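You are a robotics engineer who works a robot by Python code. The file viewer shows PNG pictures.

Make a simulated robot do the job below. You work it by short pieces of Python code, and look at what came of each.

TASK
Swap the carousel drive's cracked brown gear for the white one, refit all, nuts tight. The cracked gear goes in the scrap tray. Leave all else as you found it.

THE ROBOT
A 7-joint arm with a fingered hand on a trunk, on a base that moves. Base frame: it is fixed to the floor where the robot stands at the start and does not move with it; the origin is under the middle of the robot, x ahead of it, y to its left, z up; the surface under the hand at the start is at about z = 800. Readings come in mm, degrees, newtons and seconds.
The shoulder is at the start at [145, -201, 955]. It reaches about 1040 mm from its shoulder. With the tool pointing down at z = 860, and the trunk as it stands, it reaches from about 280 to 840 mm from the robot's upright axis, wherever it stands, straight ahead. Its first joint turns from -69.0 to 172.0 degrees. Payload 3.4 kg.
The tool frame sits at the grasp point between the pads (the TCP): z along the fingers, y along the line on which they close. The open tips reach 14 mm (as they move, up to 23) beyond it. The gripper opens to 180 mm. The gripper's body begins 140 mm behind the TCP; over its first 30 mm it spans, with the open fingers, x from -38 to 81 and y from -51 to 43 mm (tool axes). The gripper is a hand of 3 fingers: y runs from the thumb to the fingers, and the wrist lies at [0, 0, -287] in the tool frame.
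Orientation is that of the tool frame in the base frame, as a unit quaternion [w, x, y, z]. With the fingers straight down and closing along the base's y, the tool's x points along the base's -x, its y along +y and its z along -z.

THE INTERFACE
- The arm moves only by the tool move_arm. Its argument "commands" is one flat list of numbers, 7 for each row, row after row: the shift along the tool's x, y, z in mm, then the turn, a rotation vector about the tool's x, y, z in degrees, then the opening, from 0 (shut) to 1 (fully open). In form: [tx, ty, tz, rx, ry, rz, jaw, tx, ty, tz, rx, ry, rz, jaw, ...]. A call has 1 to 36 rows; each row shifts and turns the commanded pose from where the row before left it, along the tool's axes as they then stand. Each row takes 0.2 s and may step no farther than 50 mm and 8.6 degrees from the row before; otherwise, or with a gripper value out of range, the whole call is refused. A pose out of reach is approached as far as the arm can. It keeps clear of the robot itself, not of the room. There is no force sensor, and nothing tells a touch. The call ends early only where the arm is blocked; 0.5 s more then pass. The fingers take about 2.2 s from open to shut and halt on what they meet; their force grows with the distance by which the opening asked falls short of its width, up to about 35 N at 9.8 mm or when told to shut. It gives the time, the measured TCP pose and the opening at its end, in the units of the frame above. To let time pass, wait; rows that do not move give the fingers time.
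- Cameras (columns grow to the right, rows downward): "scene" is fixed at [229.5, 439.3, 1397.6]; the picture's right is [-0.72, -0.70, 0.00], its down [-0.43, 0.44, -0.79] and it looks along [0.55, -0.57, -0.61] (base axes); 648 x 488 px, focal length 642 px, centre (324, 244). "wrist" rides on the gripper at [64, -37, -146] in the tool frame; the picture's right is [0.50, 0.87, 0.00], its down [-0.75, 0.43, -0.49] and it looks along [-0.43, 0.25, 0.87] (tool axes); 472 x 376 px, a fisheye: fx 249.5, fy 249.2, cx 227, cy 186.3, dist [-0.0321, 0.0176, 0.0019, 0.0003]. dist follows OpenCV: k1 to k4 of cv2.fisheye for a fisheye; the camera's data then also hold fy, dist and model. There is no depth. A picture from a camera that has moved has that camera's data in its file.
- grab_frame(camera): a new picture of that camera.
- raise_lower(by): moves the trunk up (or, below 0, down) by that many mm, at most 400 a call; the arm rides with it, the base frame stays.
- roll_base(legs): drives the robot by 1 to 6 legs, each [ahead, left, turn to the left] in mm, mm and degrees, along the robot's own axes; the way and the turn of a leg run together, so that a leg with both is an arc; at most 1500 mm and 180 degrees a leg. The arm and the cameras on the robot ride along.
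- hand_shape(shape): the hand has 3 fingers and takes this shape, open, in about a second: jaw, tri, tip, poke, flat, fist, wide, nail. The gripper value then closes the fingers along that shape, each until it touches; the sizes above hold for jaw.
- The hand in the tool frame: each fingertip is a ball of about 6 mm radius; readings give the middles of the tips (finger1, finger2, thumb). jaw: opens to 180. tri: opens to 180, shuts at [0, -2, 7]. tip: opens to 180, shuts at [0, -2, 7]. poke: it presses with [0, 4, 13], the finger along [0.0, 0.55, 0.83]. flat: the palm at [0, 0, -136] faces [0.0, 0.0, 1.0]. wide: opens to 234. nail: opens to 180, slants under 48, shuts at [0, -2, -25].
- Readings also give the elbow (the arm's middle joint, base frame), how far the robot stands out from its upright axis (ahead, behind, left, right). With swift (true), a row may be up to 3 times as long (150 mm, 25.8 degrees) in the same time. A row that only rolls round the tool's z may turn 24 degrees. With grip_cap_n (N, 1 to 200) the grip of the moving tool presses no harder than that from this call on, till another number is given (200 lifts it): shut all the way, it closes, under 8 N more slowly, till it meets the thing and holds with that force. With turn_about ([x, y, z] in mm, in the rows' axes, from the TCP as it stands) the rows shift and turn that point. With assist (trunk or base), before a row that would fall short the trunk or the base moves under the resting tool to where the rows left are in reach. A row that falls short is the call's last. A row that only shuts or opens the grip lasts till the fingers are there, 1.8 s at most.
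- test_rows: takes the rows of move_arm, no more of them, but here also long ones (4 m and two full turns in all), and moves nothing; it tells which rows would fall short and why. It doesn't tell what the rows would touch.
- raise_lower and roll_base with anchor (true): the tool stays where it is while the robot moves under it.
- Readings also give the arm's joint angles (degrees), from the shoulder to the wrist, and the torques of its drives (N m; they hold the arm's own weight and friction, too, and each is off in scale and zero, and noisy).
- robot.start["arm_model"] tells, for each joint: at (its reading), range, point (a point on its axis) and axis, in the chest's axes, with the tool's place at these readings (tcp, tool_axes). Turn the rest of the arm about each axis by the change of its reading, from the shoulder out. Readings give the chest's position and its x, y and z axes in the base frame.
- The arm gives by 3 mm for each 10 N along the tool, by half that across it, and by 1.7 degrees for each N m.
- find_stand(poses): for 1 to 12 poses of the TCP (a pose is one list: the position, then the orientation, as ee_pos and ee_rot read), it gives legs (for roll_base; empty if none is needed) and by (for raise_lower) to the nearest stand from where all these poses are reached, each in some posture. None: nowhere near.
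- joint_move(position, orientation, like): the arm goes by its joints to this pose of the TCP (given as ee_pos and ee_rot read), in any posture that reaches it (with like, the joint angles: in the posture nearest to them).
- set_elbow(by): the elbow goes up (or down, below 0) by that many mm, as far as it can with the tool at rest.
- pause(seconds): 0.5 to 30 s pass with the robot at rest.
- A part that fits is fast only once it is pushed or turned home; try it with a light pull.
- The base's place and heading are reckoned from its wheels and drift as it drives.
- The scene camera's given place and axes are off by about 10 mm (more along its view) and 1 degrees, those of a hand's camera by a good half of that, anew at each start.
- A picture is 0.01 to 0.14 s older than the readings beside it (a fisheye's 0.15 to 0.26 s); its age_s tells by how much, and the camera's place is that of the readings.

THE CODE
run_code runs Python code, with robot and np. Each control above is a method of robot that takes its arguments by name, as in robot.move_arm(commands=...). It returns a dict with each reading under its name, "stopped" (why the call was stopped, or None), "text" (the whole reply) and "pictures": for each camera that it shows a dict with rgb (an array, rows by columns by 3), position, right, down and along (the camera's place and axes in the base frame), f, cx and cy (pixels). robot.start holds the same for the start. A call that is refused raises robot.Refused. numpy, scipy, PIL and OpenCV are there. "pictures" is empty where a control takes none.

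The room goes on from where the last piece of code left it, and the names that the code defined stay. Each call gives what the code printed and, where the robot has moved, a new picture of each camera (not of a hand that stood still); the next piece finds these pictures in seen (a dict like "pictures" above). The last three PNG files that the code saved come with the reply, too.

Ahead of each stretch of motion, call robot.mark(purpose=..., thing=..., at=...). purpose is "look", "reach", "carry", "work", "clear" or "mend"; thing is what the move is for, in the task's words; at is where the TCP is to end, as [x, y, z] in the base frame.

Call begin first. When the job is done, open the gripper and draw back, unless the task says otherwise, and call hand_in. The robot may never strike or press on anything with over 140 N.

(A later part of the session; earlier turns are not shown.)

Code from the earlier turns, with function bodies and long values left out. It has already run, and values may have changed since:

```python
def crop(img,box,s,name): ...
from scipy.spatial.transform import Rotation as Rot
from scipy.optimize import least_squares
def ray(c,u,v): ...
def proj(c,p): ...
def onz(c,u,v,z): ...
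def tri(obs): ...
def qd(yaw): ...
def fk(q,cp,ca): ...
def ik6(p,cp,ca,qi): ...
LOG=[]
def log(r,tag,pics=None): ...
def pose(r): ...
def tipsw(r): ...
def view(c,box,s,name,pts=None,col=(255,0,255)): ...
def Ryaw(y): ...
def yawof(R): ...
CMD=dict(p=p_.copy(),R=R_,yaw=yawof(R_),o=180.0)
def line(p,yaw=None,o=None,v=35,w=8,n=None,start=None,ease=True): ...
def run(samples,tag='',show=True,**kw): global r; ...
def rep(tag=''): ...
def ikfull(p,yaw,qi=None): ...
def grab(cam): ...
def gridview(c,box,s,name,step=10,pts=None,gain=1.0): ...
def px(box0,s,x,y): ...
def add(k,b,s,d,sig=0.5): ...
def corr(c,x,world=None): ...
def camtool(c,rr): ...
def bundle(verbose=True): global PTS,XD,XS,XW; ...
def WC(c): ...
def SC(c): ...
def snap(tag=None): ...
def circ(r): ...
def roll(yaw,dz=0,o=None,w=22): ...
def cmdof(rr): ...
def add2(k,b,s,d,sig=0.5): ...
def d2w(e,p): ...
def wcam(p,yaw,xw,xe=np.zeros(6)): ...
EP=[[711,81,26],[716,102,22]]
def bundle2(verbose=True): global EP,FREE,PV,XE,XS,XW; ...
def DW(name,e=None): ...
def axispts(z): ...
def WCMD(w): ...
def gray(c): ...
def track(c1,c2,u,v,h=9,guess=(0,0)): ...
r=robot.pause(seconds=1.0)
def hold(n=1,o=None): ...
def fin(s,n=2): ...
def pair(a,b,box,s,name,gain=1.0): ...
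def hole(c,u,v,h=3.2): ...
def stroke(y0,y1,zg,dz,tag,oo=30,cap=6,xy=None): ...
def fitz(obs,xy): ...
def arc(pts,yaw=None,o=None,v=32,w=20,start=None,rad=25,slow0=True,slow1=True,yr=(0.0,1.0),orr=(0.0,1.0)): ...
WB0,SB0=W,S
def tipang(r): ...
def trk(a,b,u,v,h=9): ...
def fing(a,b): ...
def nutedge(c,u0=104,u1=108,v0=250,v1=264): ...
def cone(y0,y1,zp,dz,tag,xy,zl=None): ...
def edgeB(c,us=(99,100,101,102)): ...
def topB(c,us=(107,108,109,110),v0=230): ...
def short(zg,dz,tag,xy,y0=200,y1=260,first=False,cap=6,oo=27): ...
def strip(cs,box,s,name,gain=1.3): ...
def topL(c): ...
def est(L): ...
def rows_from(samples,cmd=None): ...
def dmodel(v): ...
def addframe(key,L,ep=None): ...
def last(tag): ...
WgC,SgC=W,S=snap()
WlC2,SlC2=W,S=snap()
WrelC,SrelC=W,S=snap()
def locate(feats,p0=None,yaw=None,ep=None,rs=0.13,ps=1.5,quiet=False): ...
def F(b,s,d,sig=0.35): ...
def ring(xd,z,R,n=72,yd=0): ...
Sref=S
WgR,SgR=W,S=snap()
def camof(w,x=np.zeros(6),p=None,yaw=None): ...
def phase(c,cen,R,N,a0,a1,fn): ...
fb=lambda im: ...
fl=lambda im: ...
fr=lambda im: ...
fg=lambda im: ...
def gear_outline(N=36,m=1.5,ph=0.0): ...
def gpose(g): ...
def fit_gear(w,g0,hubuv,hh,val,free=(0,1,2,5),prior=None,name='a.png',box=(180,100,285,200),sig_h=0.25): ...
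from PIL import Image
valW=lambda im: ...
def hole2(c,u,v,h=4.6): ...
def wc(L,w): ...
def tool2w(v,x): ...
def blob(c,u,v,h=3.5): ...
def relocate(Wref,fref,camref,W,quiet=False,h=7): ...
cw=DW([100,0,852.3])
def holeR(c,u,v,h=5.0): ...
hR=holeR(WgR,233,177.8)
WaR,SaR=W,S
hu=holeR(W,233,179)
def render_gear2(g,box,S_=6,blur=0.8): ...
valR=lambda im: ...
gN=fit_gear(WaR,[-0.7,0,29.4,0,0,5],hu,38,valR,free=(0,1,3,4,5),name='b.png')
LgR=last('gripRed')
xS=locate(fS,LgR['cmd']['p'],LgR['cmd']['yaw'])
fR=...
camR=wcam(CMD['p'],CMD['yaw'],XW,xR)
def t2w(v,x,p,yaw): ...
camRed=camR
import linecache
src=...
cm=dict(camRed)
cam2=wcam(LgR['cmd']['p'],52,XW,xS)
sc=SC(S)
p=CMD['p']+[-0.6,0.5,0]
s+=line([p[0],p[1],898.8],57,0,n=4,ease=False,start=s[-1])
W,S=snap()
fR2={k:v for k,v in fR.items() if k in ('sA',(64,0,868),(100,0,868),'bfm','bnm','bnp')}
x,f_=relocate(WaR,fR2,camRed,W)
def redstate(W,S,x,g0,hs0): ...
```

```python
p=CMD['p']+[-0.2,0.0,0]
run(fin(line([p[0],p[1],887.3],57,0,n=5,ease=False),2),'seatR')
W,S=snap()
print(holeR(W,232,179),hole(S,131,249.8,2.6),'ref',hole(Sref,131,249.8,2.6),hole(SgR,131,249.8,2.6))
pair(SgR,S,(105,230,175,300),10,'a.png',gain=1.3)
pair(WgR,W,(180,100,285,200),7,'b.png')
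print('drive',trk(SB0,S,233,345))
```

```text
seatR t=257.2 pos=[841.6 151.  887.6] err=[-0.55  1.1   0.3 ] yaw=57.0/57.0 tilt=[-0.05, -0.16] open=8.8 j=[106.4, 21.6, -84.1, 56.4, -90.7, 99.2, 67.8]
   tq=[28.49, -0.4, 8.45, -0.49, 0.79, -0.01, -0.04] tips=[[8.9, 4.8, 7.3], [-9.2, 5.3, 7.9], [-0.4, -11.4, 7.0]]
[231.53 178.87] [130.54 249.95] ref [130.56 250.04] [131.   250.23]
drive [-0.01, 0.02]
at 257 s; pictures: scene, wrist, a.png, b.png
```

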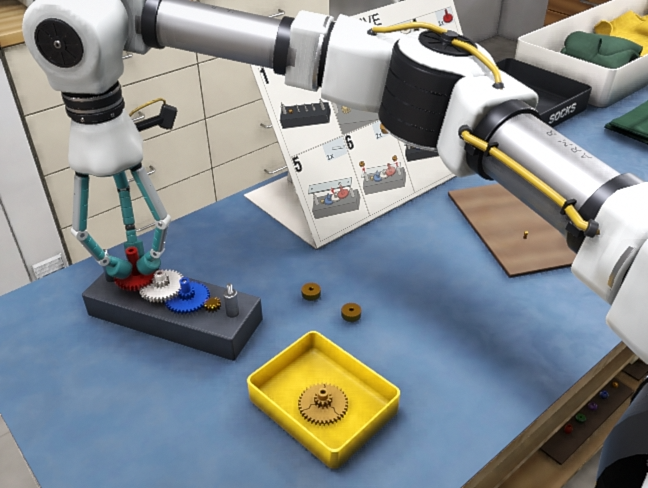

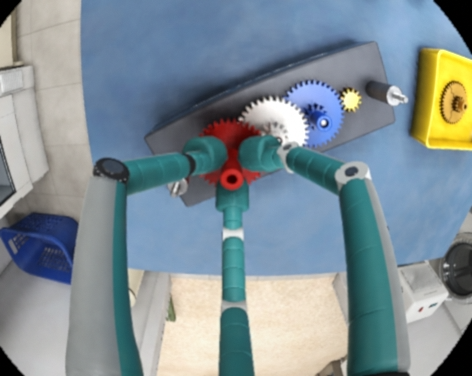

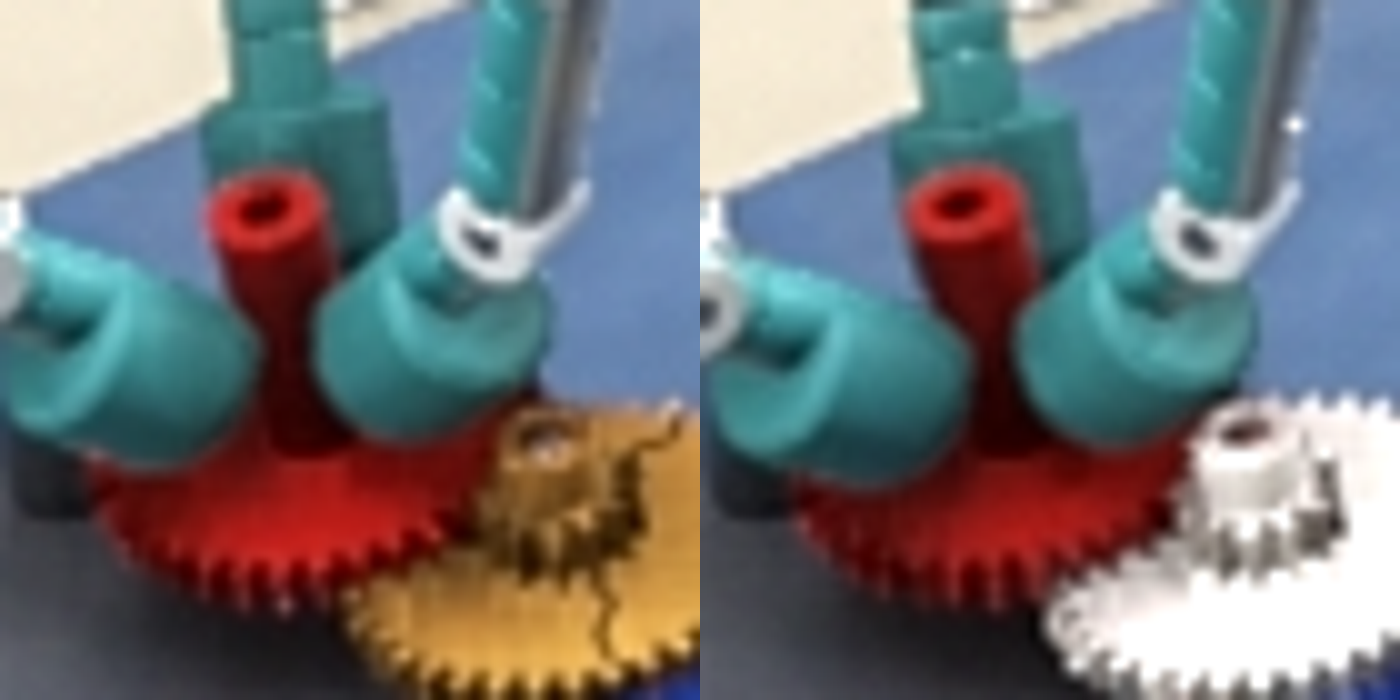

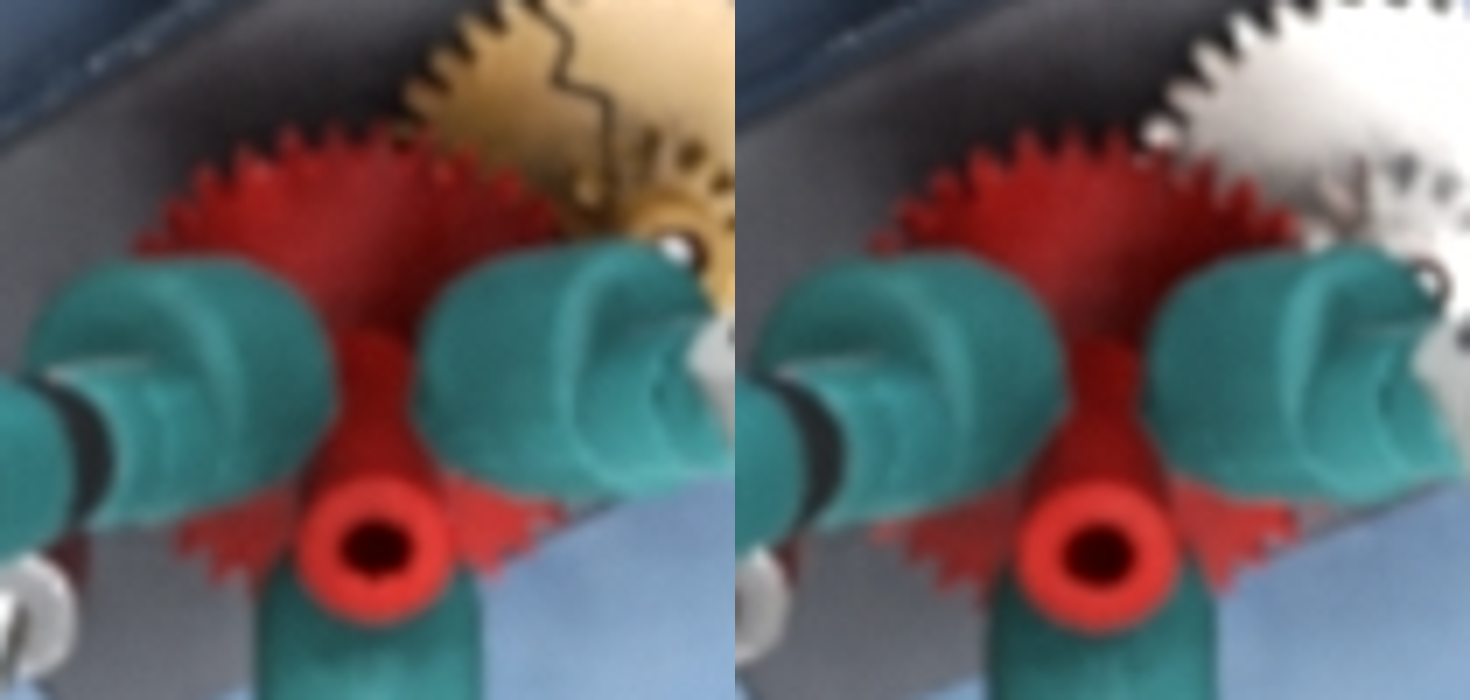

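```python
for L in LOG:
    if 'cmd' in L and any(k in L['tag'].lower() for k in ('cov','c2','lc','gc','rail','park','relc','setc','liftc','gripc')): print(L['tag'],L['r']['t'],L['cmd']['p'].round(1),round(L['cmd']['yaw'],1),L['cmd']['o'],L['r']['opening'],est(L).round(1).tolist(),L['r']['joint angles'],L['r']['fingertips'])
print([L['tag'] for L in LOG])
def up(c,name,s=2): Image.fromarray(np.asarray(c['rgb'])).resize((int(c['rgb'].shape[1]*s),int(c['rgb'].shape[0]*s)),Image.LANCZOS).save(name)
up(WgC,'a.png',2.4); up(WlC2,'b.png',2.4); up(WrelC,'c.png',2.4)
```

```text
parkA 68.0 [700.  -20.  824.3] 150.0 0.0 20.5 [[697.7, -18.8, 825.6], [698.4, -18.6, 823.4]] [115.9, 55.4, -105.4, 95.2, -82.4, 86.1, -21.9] [[14.3, 8.0, 6.7], [-13.7, 8.0, 7.6], [0.0, -17.2, 6.7]]
parkB 164.2 [632.  -28.  818.5] 150.0 0.0 21.4 [[630.0, -25.9, 821.9], [631.3, -25.6, 820.1]] [116.8, 63.2, -106.0, 108.1, -84.3, 86.1, -16.7] [[15.4, 7.9, 7.2], [-14.2, 7.3, 6.4], [0.3, -16.1, 7.5]]
gripC 174.1 [795.8 144.2 882.6] 22.0 0 61.1 [[795.1, 143.7, 882.0], [795.8, 143.5, 880.9]] [120.0, 26.7, -110.2, 70.7, -70.8, 85.1, 107.9] [[28.8, 18.6, 6.2], [-25.6, 17.6, 6.6], [-0.1, -40.2, 7.2]]
liftC 175.3 [795.8 144.2 890.6] 22.0 0.0 58.7 [[794.6, 144.1, 890.4], [795.0, 145.2, 889.8]] [120.5, 26.6, -109.9, 70.3, -70.4, 85.8, 107.7] [[26.4, 15.9, 6.0], [-24.1, 14.7, 6.8], [-0.1, -40.2, 7.2]]
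liftC2 177.4 [795.8 144.2 924.6] 22.0 0.0 57.8 [[795.2, 145.4, 925.6], [794.7, 145.2, 923.9]] [122.8, 26.2, -108.7, 68.8, -69.2, 89.0, 107.0] [[23.3, 15.9, 6.3], [-22.3, 15.5, 5.7], [-0.1, -40.2, 7.2]]
relC 188.0 [ 436.6 -432.8  821.5] 58.2 86 85.3 [[434.1, -432.4, 822.9], [434.8, -432.5, 821.8]] [120.8, 110.9, -97.6, 89.9, -97.6, 100.9, 10.3] [[42.2, 24.0, 7.0], [-41.3, 24.4, 6.7], [-0.1, -49.6, 6.7]]
parkRed 203.3 [560.1 -50.  836. ] 52.0 0.0 10.2 [[559.3, -48.8, 837.4], [559.6, -49.1, 835.9]] [101.2, 73.7, -84.8, 119.5, -87.4, 95.2, 83.5] [[8.7, 4.3, 7.8], [-9.8, 5.5, 7.7], [-0.4, -11.1, 6.7]]
['stand', 'aboveA', 'atA', 'gripA', 'gripA2', 'turnA', 'turnA', 'mendA', 'pause', 'gripA', 'turnA', 'turnA', 'A2', 'A3', 'A4', 'A5', 'parkA', 'setA', 'relA', 'aboveB', 'gripB', 'B0', 'Bcone0', 'Bcone1', 'B1', 'B2', 'B3', 'Blook', 'B4', 'gripB2', 'B5', 'B6', 'B7', 'B8', 'gripB3', 'Bs1', 'Bs2', 'Bs3', 'Bs4', 'Bs5', 'parkB', 'setB', 'relB', 'aboveC', 'gripC', 'liftC', 'liftC2', 'aboveR', 'nearR', 'setR', 'relC', 'aboveRed', 'gripRed', 'liftRed', 'parkRed', 'setRed', 'relRed', 'aboveBr', 'gripBr', 'liftBr', 'liftBr2', 'tray', 'relBr', 'aboveW', 'atW', 'gripW', 'liftW', 'aboveAxW', 'tipW', 'inW', 'inW2', 'seatW', 'relW', 'upW', 'atRed', 'gripRed2', 'aboveAxR', 'inR', 'seatR']
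at 257 s; pictures: a.png, b.png, c.png
```

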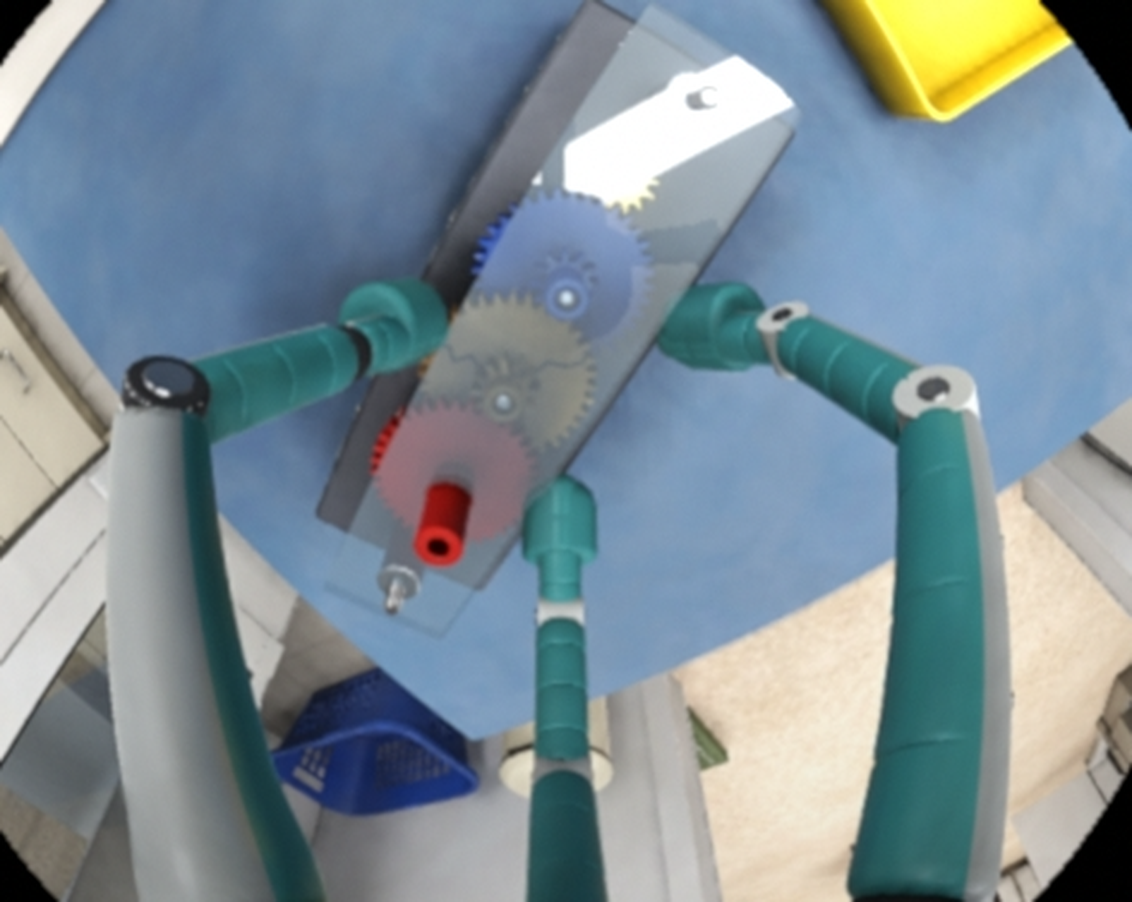

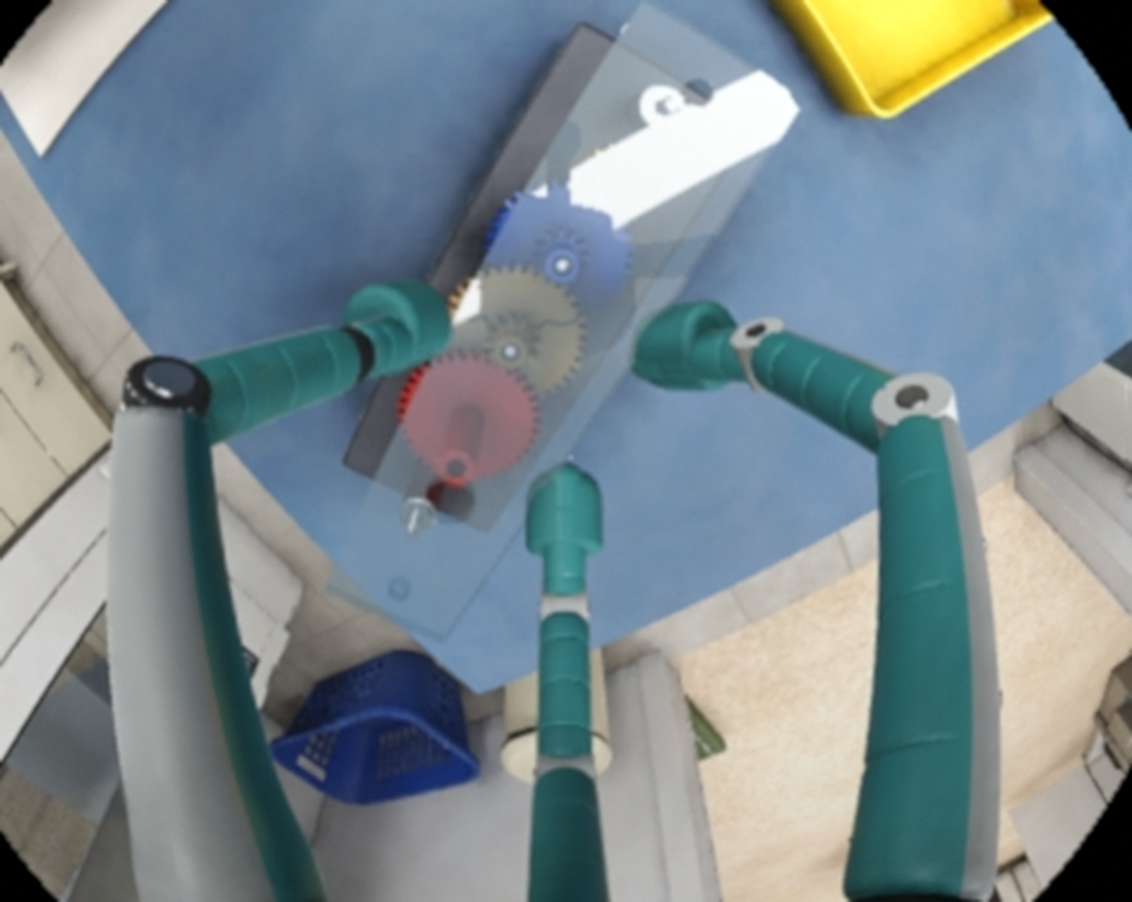

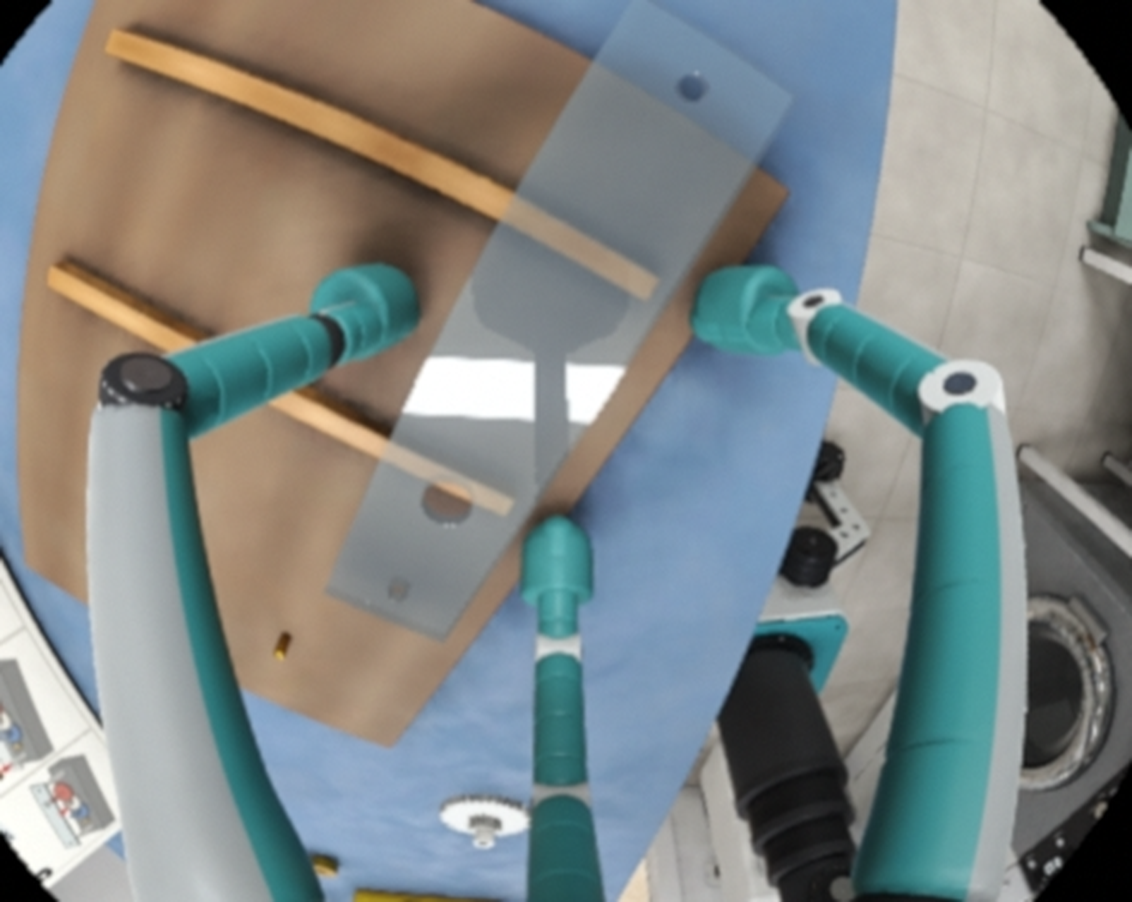

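```python
for t in ('aboveR','nearR','setR','relC'):
    L=last(t); print(t,L['cmd']['p'],L['cmd']['yaw'],L['r']['opening'],est(L).tolist())
robot.mark(purpose='clear',thing='red gear',at=[842,150,930])
p=CMD['p'].copy()
s=[(p+[0,0,0.5],57,22)]
s+=line(p+[0,0,18],57,23,n=2,start=s[-1],ease=False)
run(s,'relR2',show=False)
tgt=np.array([437.2,-432.8,846.0])
robot.mark(purpose='reach',thing='cover',at=[437.2,-432.8,821])
s=arc([p+[0,0,52],[445,-420,900],tgt],58.2,86,v=44,w=8,rad=30,orr=(0.3,0.8))
print(len(s)); print([x[0].round(0).tolist() for x in s[:7]])
run(fin(s,2),'aboveC2')
W,S=snap(); WaC2,SaC2=W,S
up(W,'a.png',2.4); pair(Sref,S,(90,235,250,330),5,'b.png')
```

```text
aboveR [ 435.02 -442.75  850.  ] 58.199999999999974 57.9 [[433.0, -441.8, 850.1], [434.0114349610224, -441.54718806431197, 848.5]]
nearR [ 436.6  -432.79  831.  ] 58.199999999999974 57.9 [[436.1, -433.1, 832.7], [434.7114349610224, -431.247188064312, 830.9000000000001]]
setR [ 436.6  -432.79  820.5 ] 58.199999999999974 58.4 [[434.7, -431.6, 823.3], [433.61143496102244, -431.84718806431204, 821.9000000000001]]
relC [ 436.6  -432.79  821.5 ] 58.199999999999974 85.3 [[434.1, -432.4, 822.9], [434.8114349610224, -432.54718806431197, 821.8]]
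28
[[842.0, 150.0, 908.0], [842.0, 150.0, 917.0], [841.0, 149.0, 930.0], [832.0, 136.0, 937.0], [820.0, 118.0, 937.0], [805.0, 96.0, 936.0], [788.0, 72.0, 934.0]]
aboveC2 t=265.3 pos=[ 436.5 -432.3  844.9] err=[-0.66  0.49 -1.1 ] yaw=57.9/58.2 tilt=[0.04, 0.16] open=85.3 j=[102.7, 110.1, -83.5, 89.3, -90.9, 97.8, 10.8]
   tq=[1.26, -0.67, 9.94, -0.35, 0.86, -0.06, -0.01] tips=[[42.7, 25.3, 8.6], [-41.8, 23.4, 6.5], [0.6, -49.1, 8.7]]
at 265 s; pictures: scene, wrist, a.png, b.png
```

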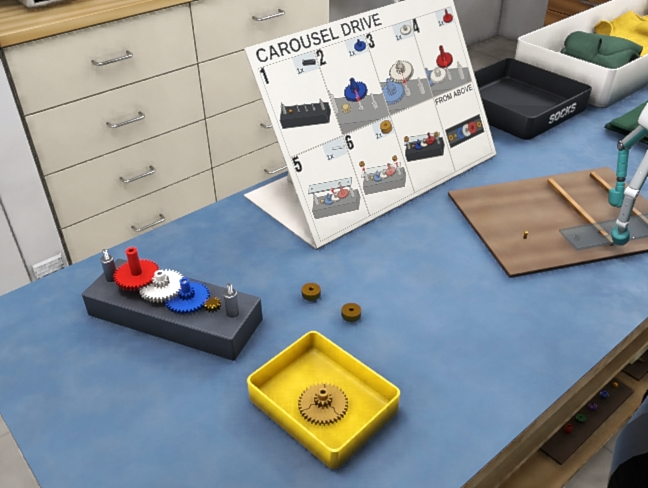

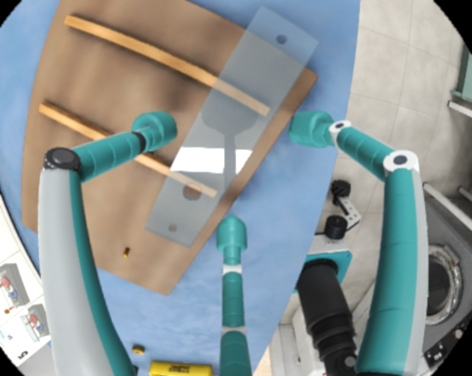

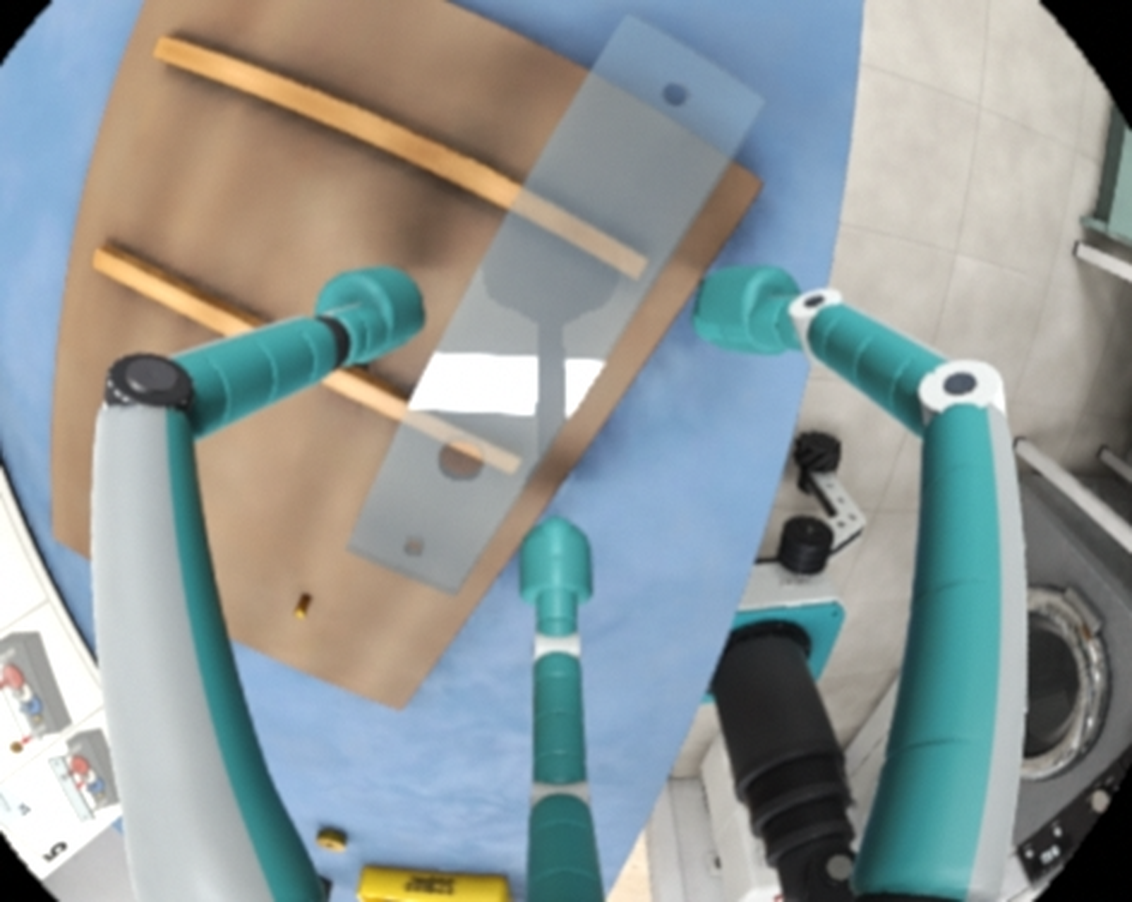

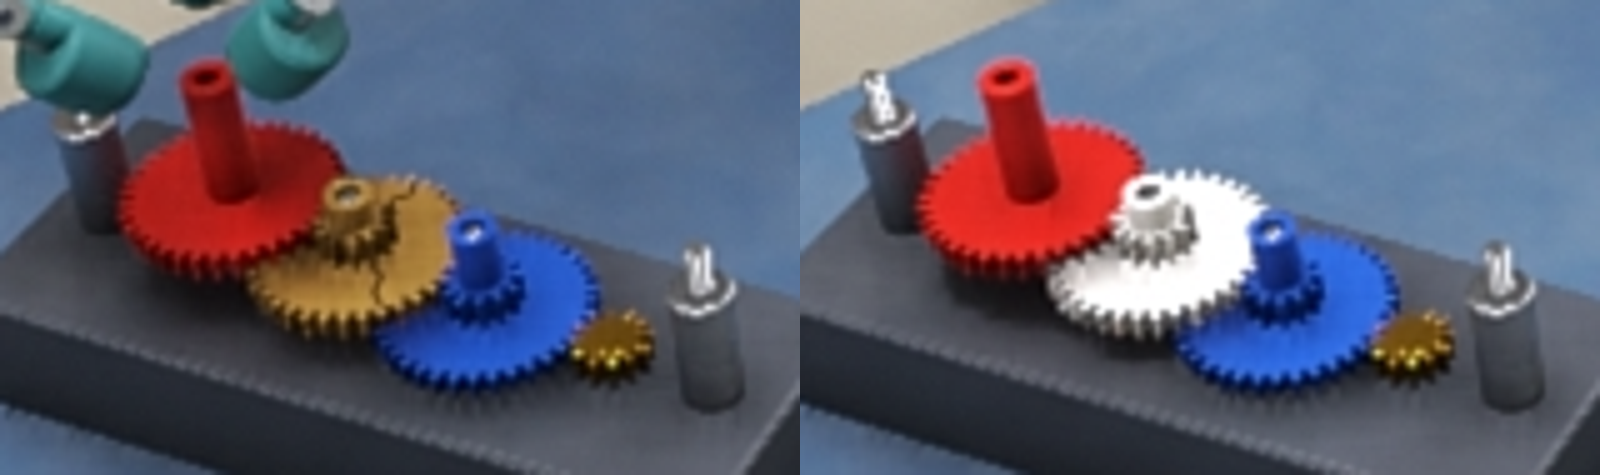

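```python
CP={'A':[0,0,0],'H':[136,0,0],'B':[180.3,0,0]}
for k in ('cnp','cnm','cfp','cfm'):
    q=DW(k)-DW([0,0,875.5]); a=np.radians(EP[-1][2]); CP[k]=[q[0]*np.cos(a)+q[1]*np.sin(a),-q[0]*np.sin(a)+q[1]*np.cos(a),0]
print(CP)
def plate(feats,tilt=False,z0=None):
    """pose of the cover's top face in a level frame at the TCP whose x is the hand's yaw direction: returns x,y,z of its hole A, yaw, roll, pitch"""
    ct=wcam(np.zeros(3),0,XW)
    def T(x,P): return Rot.from_euler('xyz',[x[4],x[5],x[3]],degrees=True).apply(P)+x[:3]
    def f(x): return np.r_[np.concatenate([(proj(ct,T(x,np.array(CP[k],float)))-v[:2])/v[2] for k,v in feats.items()]),x[4:]/(3 if tilt else 0.15)]
    s=least_squares(f,[-90,-12,-8,0,0,0],loss='soft_l1'); x=s.x
    print('plate',x.round(2).tolist(),'mid',T(x,np.array([90.15,0,0])).round(2).tolist(),'res',np.round(s.fun[:-2]*np.repeat([v[2] for v in feats.values()],2),1).tolist())
    return x,(lambda P:T(x,np.array(P,float)))
o=(0,0)
fC2=F(o,2.4,{'A':(675.5,94),'H':(461,459),'B':(414,546.5),'cnm':(629,14),'cnp':(765,100),'cfm':(346,549),'cfp':(457,595)},0.4)
fRel=F(o,2.4,{'A':(692,87),'H':(447,502),'B':(399,590),'cnp':(793,98),'cfm':(327,593),'cfp':(445,641)},0.4)
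fL2=F(o,2.4,{'A':(698,90),'H':(451,500),'B':(399,588),'cnp':(800,105),'cnm':(645,2),'cfm':(327,587),'cfp':(444,638)},0.5)
fG=F(o,2.4,{'cnp':(797,105),'cnm':(651,4),'cfm':(323,587),'cfp':(442,637)},0.5)
for f_ in (fC2,fRel,fL2,fG): plate(f_)
plate(fL2,True)
```

```text
{'A': [0, 0, 0], 'H': [136, 0, 0], 'B': [180.3, 0, 0], 'cnp': [np.float64(-15.056674254346861), np.float64(23.91518514004622), 0], 'cnm': [np.float64(-15.056674254346786), np.float64(-23.915185140046233), 0], 'cfp': [np.float64(195.65846904403142), np.float64(23.915185140046262), 0], 'cfm': [np.float64(195.6584690440315), np.float64(-23.91518514004622), 0]}
plate [-92.18, -14.66, -30.56, 1.29, -0.02, -0.06] mid [-2.06, -12.63, -30.46] res [-0.2, 0.4, 0.3, -0.0, 0.3, 0.1, -0.4, -0.7, 1.0, 0.2, 0.0, -0.3, -0.6, 0.1]
plate [-90.82, -15.8, -5.57, 1.42, -0.02, -0.01] mid [-0.7, -13.56, -5.55] res [-1.2, 1.0, 0.3, -0.2, 0.1, 0.8, 0.7, -0.4, -0.4, -0.5, -0.0, 0.0]
plate [-90.97, -12.96, -7.37, 0.47, 0.01, -0.03] mid [-0.82, -12.22, -7.32] res [-0.4, 2.4, -0.2, -0.4, 0.4, 0.1, 0.2, 0.1, 0.0, -0.9, -0.1, 0.2, 0.1, -0.1]
plate [-90.34, -12.73, -8.1, 0.14, -0.02, -0.1] mid [-0.19, -12.51, -7.95] res [0.8, 1.3, -2.6, -0.6, 0.6, -0.3, -0.2, 0.0]
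plate [-91.17, -12.84, -8.19, 0.42, 0.56, -0.36] mid [-1.02, -12.18, -7.62] res [-0.4, 2.3, -0.1, -0.7, 0.4, 0.1, 0.1, 0.0, 0.1, -0.6, -0.1, 0.0, 0.0, 0.2]
at 265 s; pictures: none, as the robot has not moved
```

```python
a=np.radians(CMD['yaw']); ex=np.array([np.cos(a),np.sin(a),0]); ey=np.array([-np.sin(a),np.cos(a),0])
p=CMD['p']+ex*(-1.7)+ey*(-0.3); p[2]=822.2
robot.mark(purpose='reach',thing='cover',at=p.tolist())
s=line(p,59.0,76,n=4)
run(fin(s+[(p,59.0,0)],1),'gripC2',grip_cap_n=7)
W,S=snap(); WgC2=W; up(W,'a.png',2.4); print(est(LOG[-1]))
```

```text
gripC2 t=267.9 pos=[ 435.1 -435.   823.3] err=[-1.43 -0.6   1.1 ] yaw=58.9/59.0 tilt=[0.16, -0.04] open=59.7 j=[101.6, 110.7, -86.4, 89.7, -90.6, 93.7, 9.7]
   tq=[1.41, -0.16, 10.15, -0.12, 0.82, -0.07, 0.03] tips=[[27.3, 16.9, 5.8], [-24.9, 17.4, 7.1], [0.0, -39.6, 6.8]]
[[ 435.1  -435.    823.3 ]
 [ 434.88 -434.42  822.4 ]]
at 268 s; pictures: scene, wrist, a.png
```

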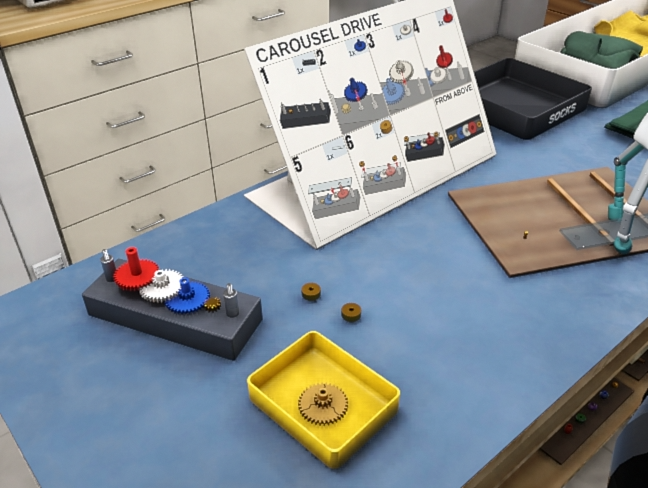

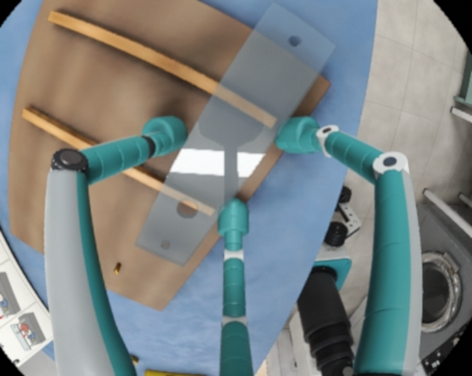

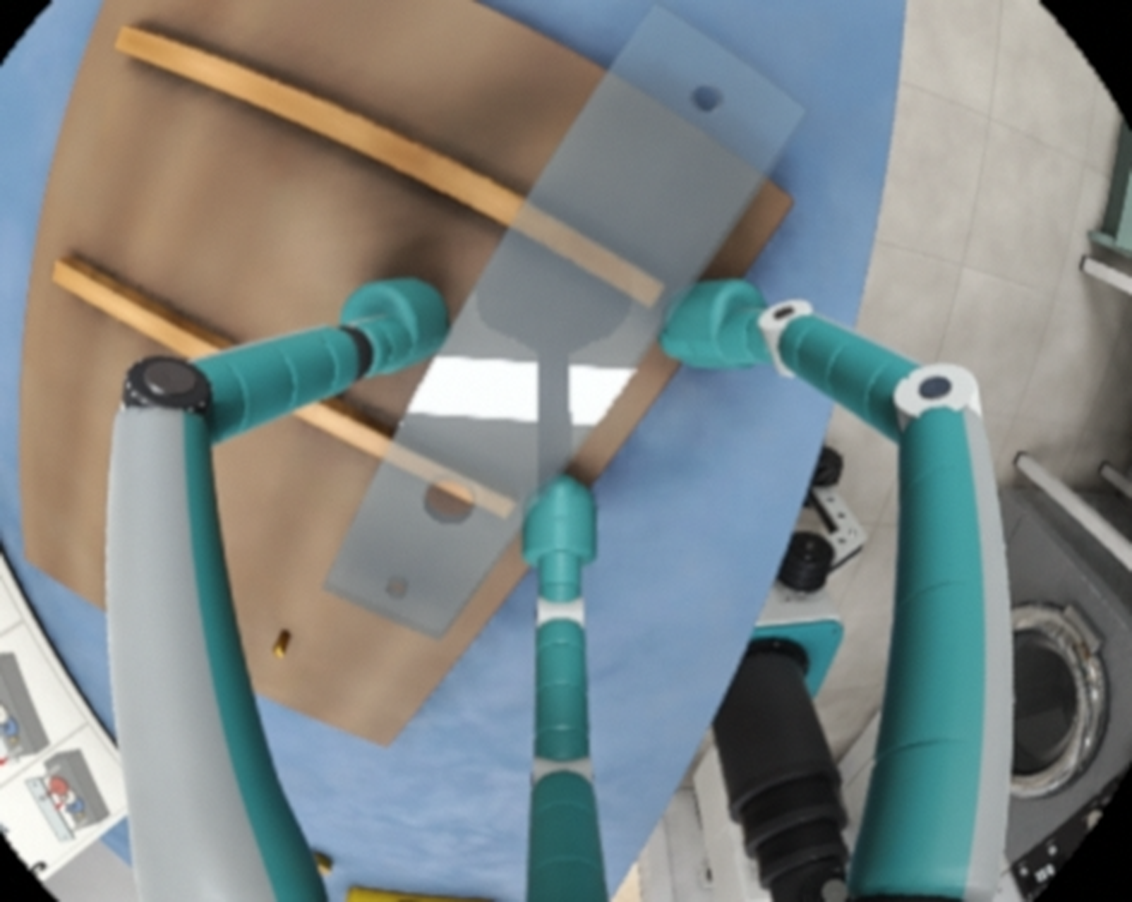

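```python
robot.mark(purpose='carry',thing='cover',at=[795.8,144.2,882.6])
run(fin(line(CMD['p']+[0,0,22],n=6),2),'liftC3')
W,S=snap(); WlC3=W; up(W,'a.png',2.4)
sc=SC(S); print(onz(sc,316,247,796),onz(sc,495,157,796))
```

```text
liftC3 t=270.0 pos=[ 435.7 -433.2  844.9] err=[-0.83  1.2   0.7 ] yaw=58.9/59.0 tilt=[0.11, -0.2] open=13.2 j=[101.3, 110.4, -82.9, 89.5, -90.6, 96.8, 9.7]
   tq=[1.81, 0.03, 10.35, -0.24, 0.91, 0.01, -0.01] tips=[[7.8, 2.5, 4.5], [-2.3, 1.8, 4.4], [0.0, -11.3, 6.1]]
[ 772.59 -103.84  796.  ] [ 722.96 -519.94  796.  ]
at 270 s; pictures: scene, wrist, a.png
```

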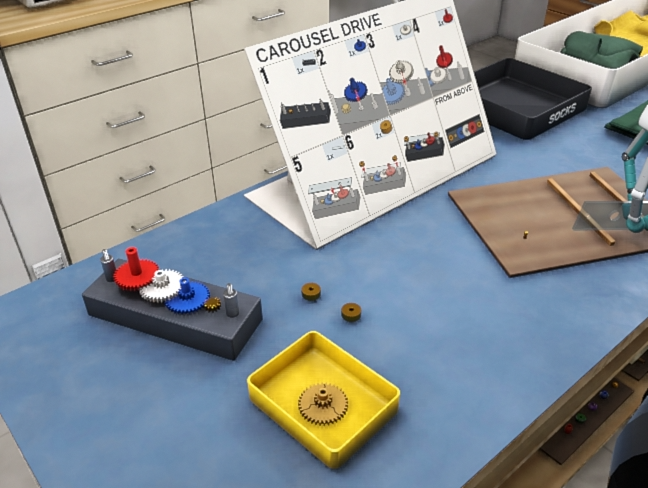

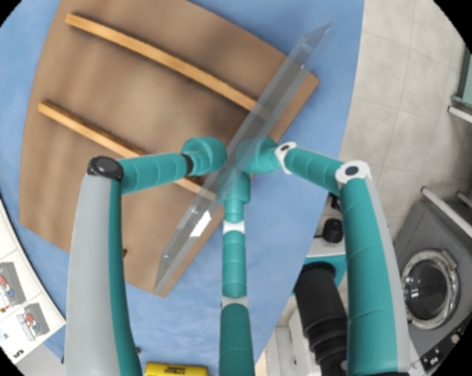

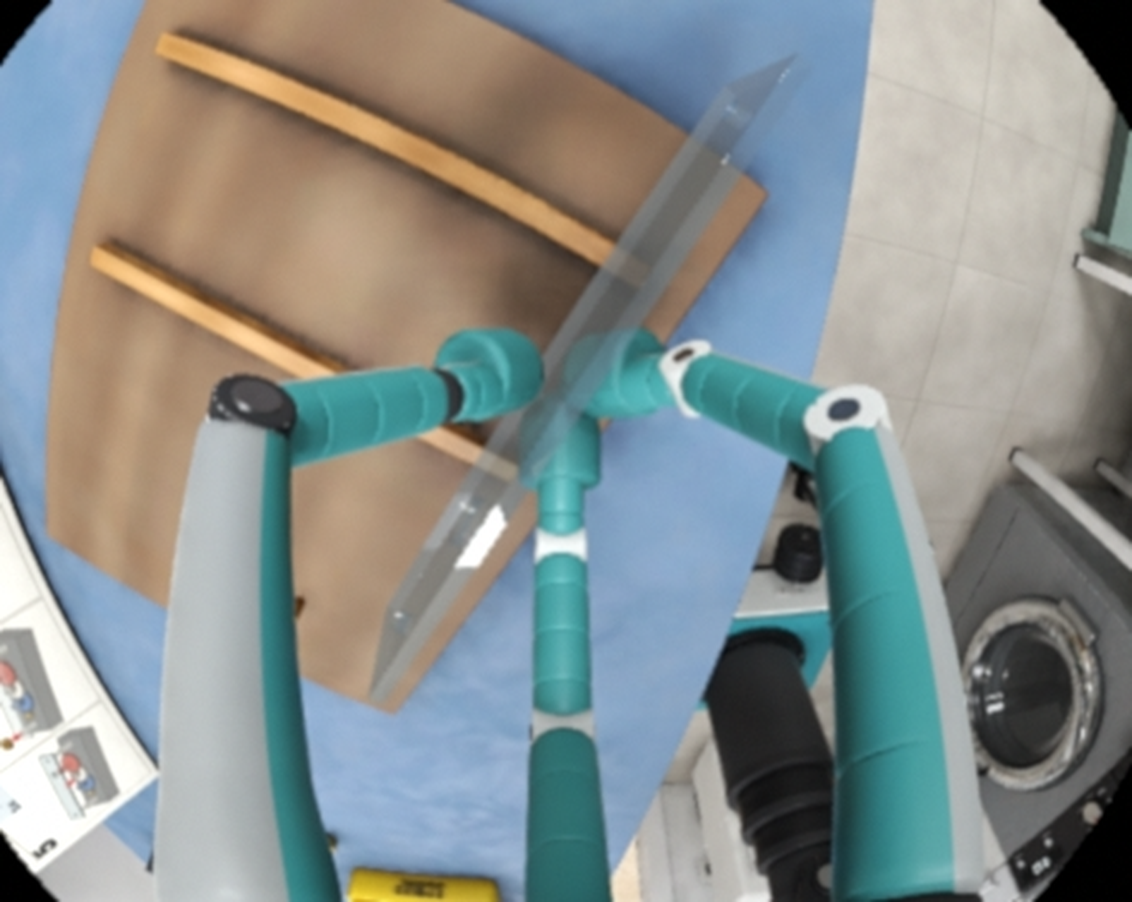

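```python
gridview(WCMD(WlC3),(230,10,350,150),7,'a.png')
gridview(WCMD(WlC3),(135,160,255,300),7,'b.png')
gridview(SC(S),(555,160,648,260),10,'c.png',gain=1.2)
print(r['text'])
```

```text
t: 270.0
ee_pos: [435.7, -433.2, 844.9]
ee_rot: [0.0, -0.492, 0.871, -0.002]
opening: 13.2
shape: jaw
fingertips: [[7.8, 2.5, 4.5], [-2.3, 1.8, 4.4], [0.0, -11.3, 6.1]]
joint angles: [101.3, 110.4, -82.9, 89.5, -90.6, 96.8, 9.7]
joint torques: [1.81, 0.03, 10.35, -0.24, 0.91, 0.01, -0.01]
elbow: [90.9, -329.6, 1092.2]
joints allow a turn about the tool's z of: [160.0, -180.0]
trunk travel left (down, up): [-200.0, 343.0]
robot x, y, heading: [119.7, 244.7, -0.2]
stands out: [381.0, 278.0, 263.0, 785.0]
chest position: [180.6, 235.7, 1093.7]
chest axes: [[0.981, -0.0036, -0.1939], [0.005, 1.0, 0.007], [0.1939, -0.0079, 0.981]]
at 270 s; pictures: a.png, b.png, c.png
```

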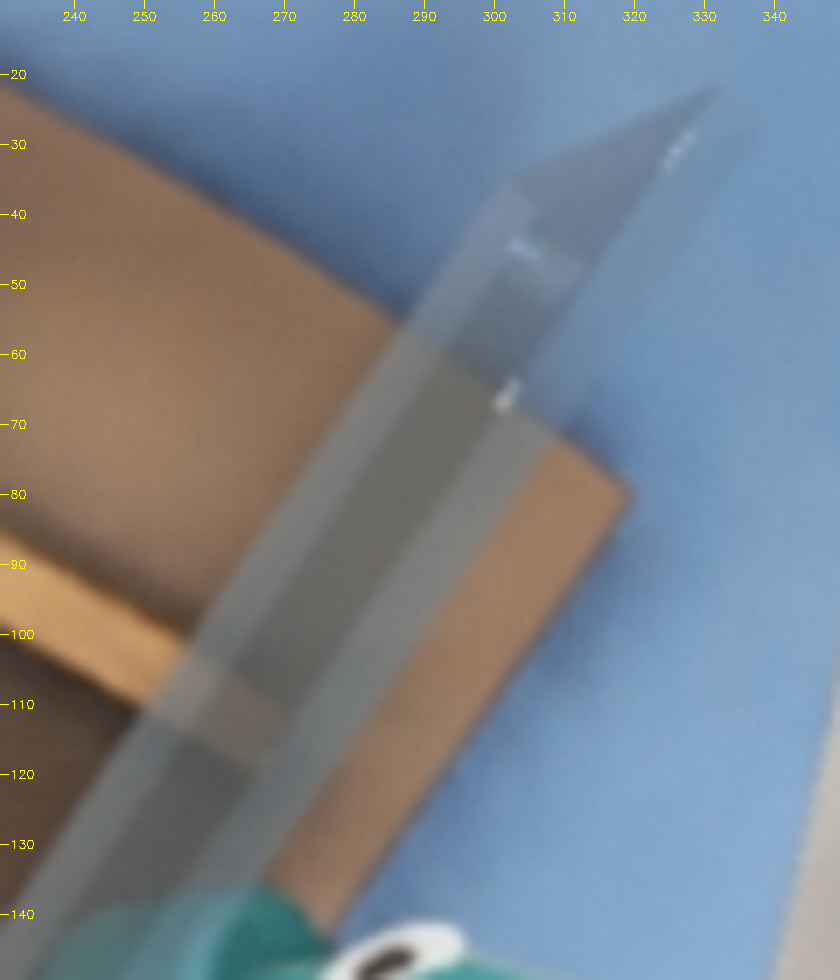

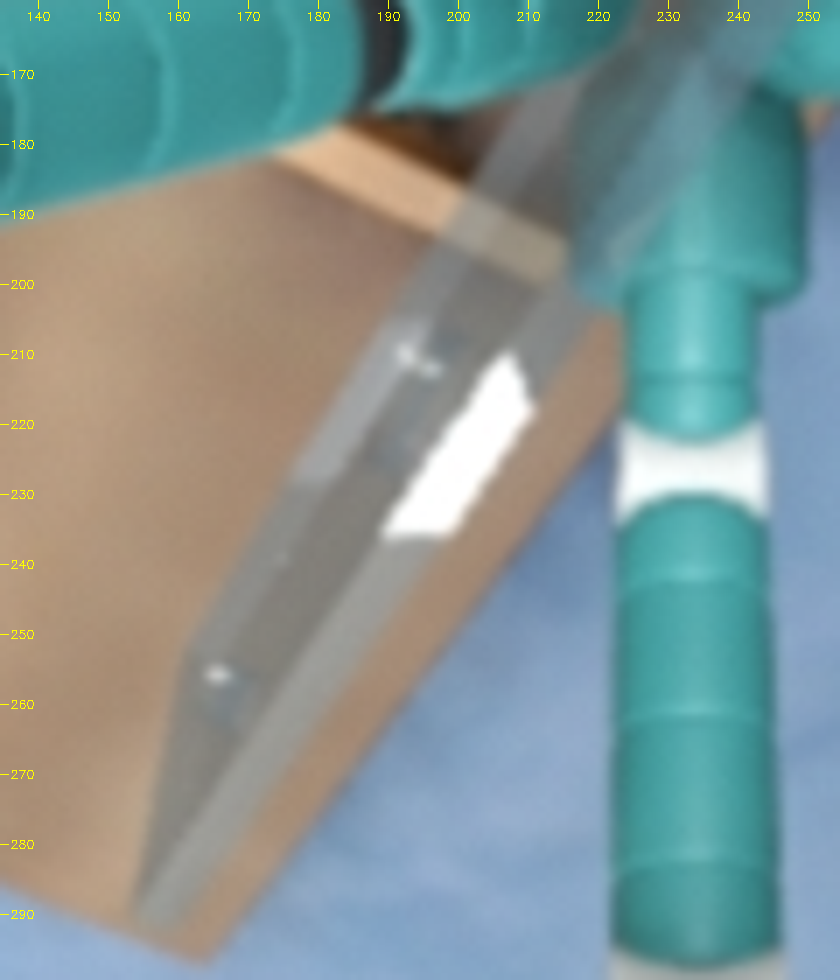

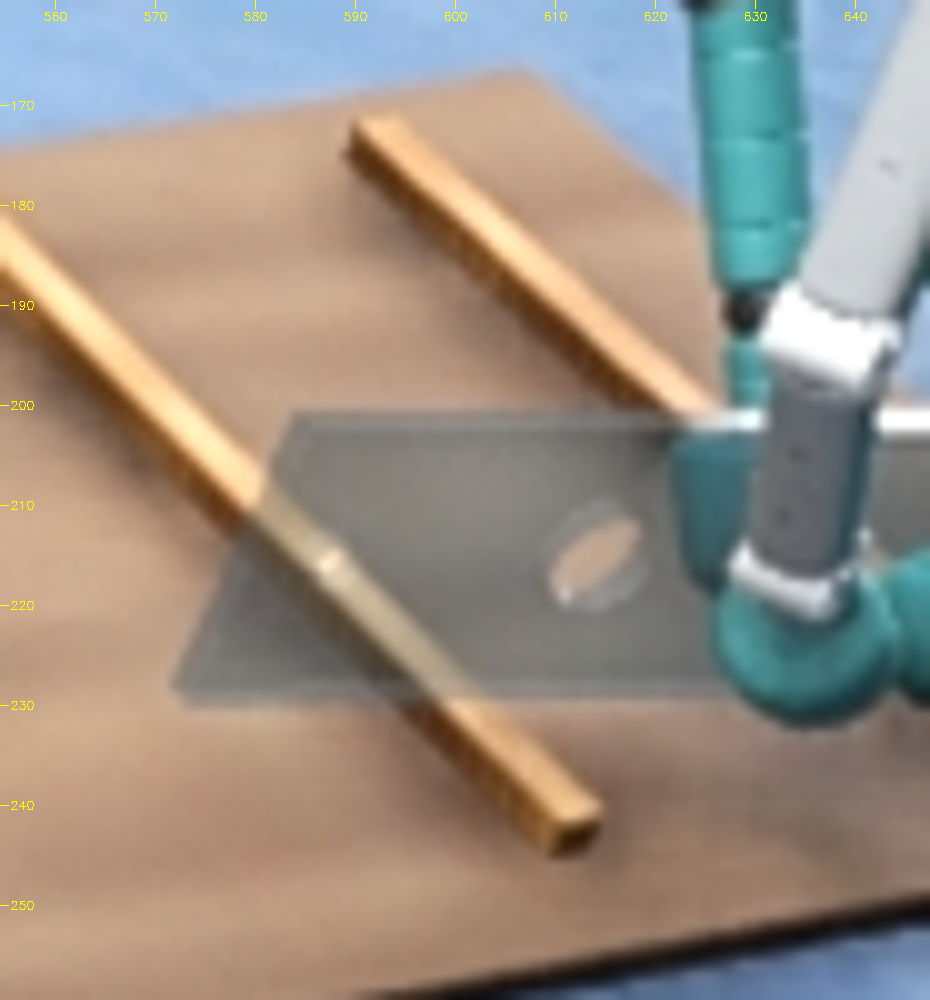

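```python
ct0=wcam(np.zeros(3),0,XW)
TH=5.0
def plate2(feats,x0,sfe=None):
    def T(x,P): return Rot.from_euler('xyz',[x[4],x[5],x[3]],degrees=True).apply(np.array(P,float)-[90.15,0,0])+x[:3]
    def f(x): return np.concatenate([(proj(ct0,T(x,k))-v[:2])/v[2] for k,v in feats.items()])
    s=least_squares(f,x0,loss='soft_l1'); x=s.x
    print('mid',x.round(2).tolist(),'res',np.round(s.fun*np.repeat([v[2] for v in feats.values()],2),1).tolist()); return x,(lambda P:T(x,P))
fe={}
fe.update(F((230,10),7,{(-15.06,23.9,0):(722,86),(-15.06,23.9,-TH):(762,117),(-15.06,-23.9,0):(507,182)},0.6))
fe.update(F((135,160),7,{(195.66,23.9,0):(130,912),(195.66,23.9,-TH):(163,935),(195.66,-23.9,0):(186,651)},0.6))
xp,Tp=plate2(fe,[0,-5,-8,0,80,0])
for k in [(-15,-23.9,0),(-15,-23.9,-TH),(195,-23.9,0),(195,-23.9,-TH),(-15,23.9,0),(195,23.9,0)]: print(k,Tp(k))
# rails and board: two wrist views, 24 mm apart in height, plus the scene view
def yawframe(P,p=None,yaw=None):
    p=CMD['p'] if p is None else p; a=np.radians(CMD['yaw'] if yaw is None else yaw); q=np.array(P)-p; return np.array([q[0]*np.cos(a)+q[1]*np.sin(a),-q[0]*np.sin(a)+q[1]*np.cos(a),P[2]])
cA=wc(last('aboveC2'),WaC2); cG=wc(last('gripC2'),WgC2); sc=SC(S)
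def tri2(obs):
    A=np.zeros((3,3)); b=np.zeros(3)
    for c,uv in obs:
        o,d=ray(c,*uv); d=d/np.linalg.norm(d); M=np.eye(3)-np.outer(d,d); A+=M; b+=M@o
    return np.linalg.solve(A,b)
q=lambda x,y:px((0,0),2.4,x,y)
for nm,obs in dict(rail1end=[(cA,q(519,466)),(cG,q(512,510)),(sc,px((555,160),10,580,815))],
                   rail2far=[(cA,q(161,44)),(cG,q(124,36)),(sc,px((555,160),10,375,120))],
                   boardcorner=[(cA,q(403,709)),(cG,q(388,745)),(sc,(509.5,274.5))]).items():
    P=tri2(obs); print(nm,P,yawframe(P),'two wrist only',tri2(obs[:2]))
for nm,uv in dict(r1=q(512,510),r2=q(659,296),r1f=q(59,270),r2f=q(124,36)).items(): print(nm,yawframe(onz(cG,*uv,810.3)))
for nm,uv in dict(b1=q(388,745),b2=q(794,204)).items(): print(nm,yawframe(onz(cG,*uv,802)))
fG2=F((0,0),2.4,{'A':(706,97),'H':(450,499),'B':(397,587),'cnp':(806,109),'cnm':(657,6),'cfm':(323,587),'cfp':(441,638)},0.4); plate(fG2)
```

```text
mid [-5.45, -6.6, -0.86, -2.78, 90.02, -8.57] res [-0.5, -0.8, 0.4, 0.5, 0.1, 0.2, -0.5, 0.5, 0.9, -0.2, -0.1, -0.2]
(-15, -23.9, 0) [-105.75   -1.73  -40.16]
(-15, -23.9, -5.0) [-105.5     3.27  -40.16]
(195, -23.9, 0) [101.67 -11.79  -8.87]
(195, -23.9, -5.0) [101.91  -6.8   -8.87]
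(-15, 23.9, 0) [-112.86   -1.4     7.1 ]
(195, 23.9, 0) [ 94.55 -11.46  38.39]
rail1end [ 450.6  -397.4   814.29] [ 38.96   6.99 814.29] two wrist only [ 450.53 -399.81  818.09]
rail2far [ 558.67 -556.45  816.49] [ -41.71 -167.56  816.49] two wrist only [ 572.75 -562.72  796.56]
boardcorner [ 524.18 -239.03  803.67] [212.61  25.49 803.67] two wrist only [ 521.43 -247.03  808.9 ]
r1 [ 41.92   8.   810.3 ]
r2 [-39.67   8.89 810.3 ]
r1f [  39.52 -171.72  810.3 ]
r2f [ -41.47 -171.22  810.3 ]
b1 [215.9   25.94 802.  ]
b2 [-84.38  29.74 802.  ]
plate [-91.62, -10.95, -6.69, -0.52, -0.03, -0.13] mid [-1.48, -11.76, -6.49] res [-0.1, 0.4, -0.0, -0.2, 0.1, 0.3, 1.1, 0.3, -0.6, -2.1, 0.1, -0.5, -0.1, 0.0]
at 270 s; pictures: none, as the robot has not moved
```

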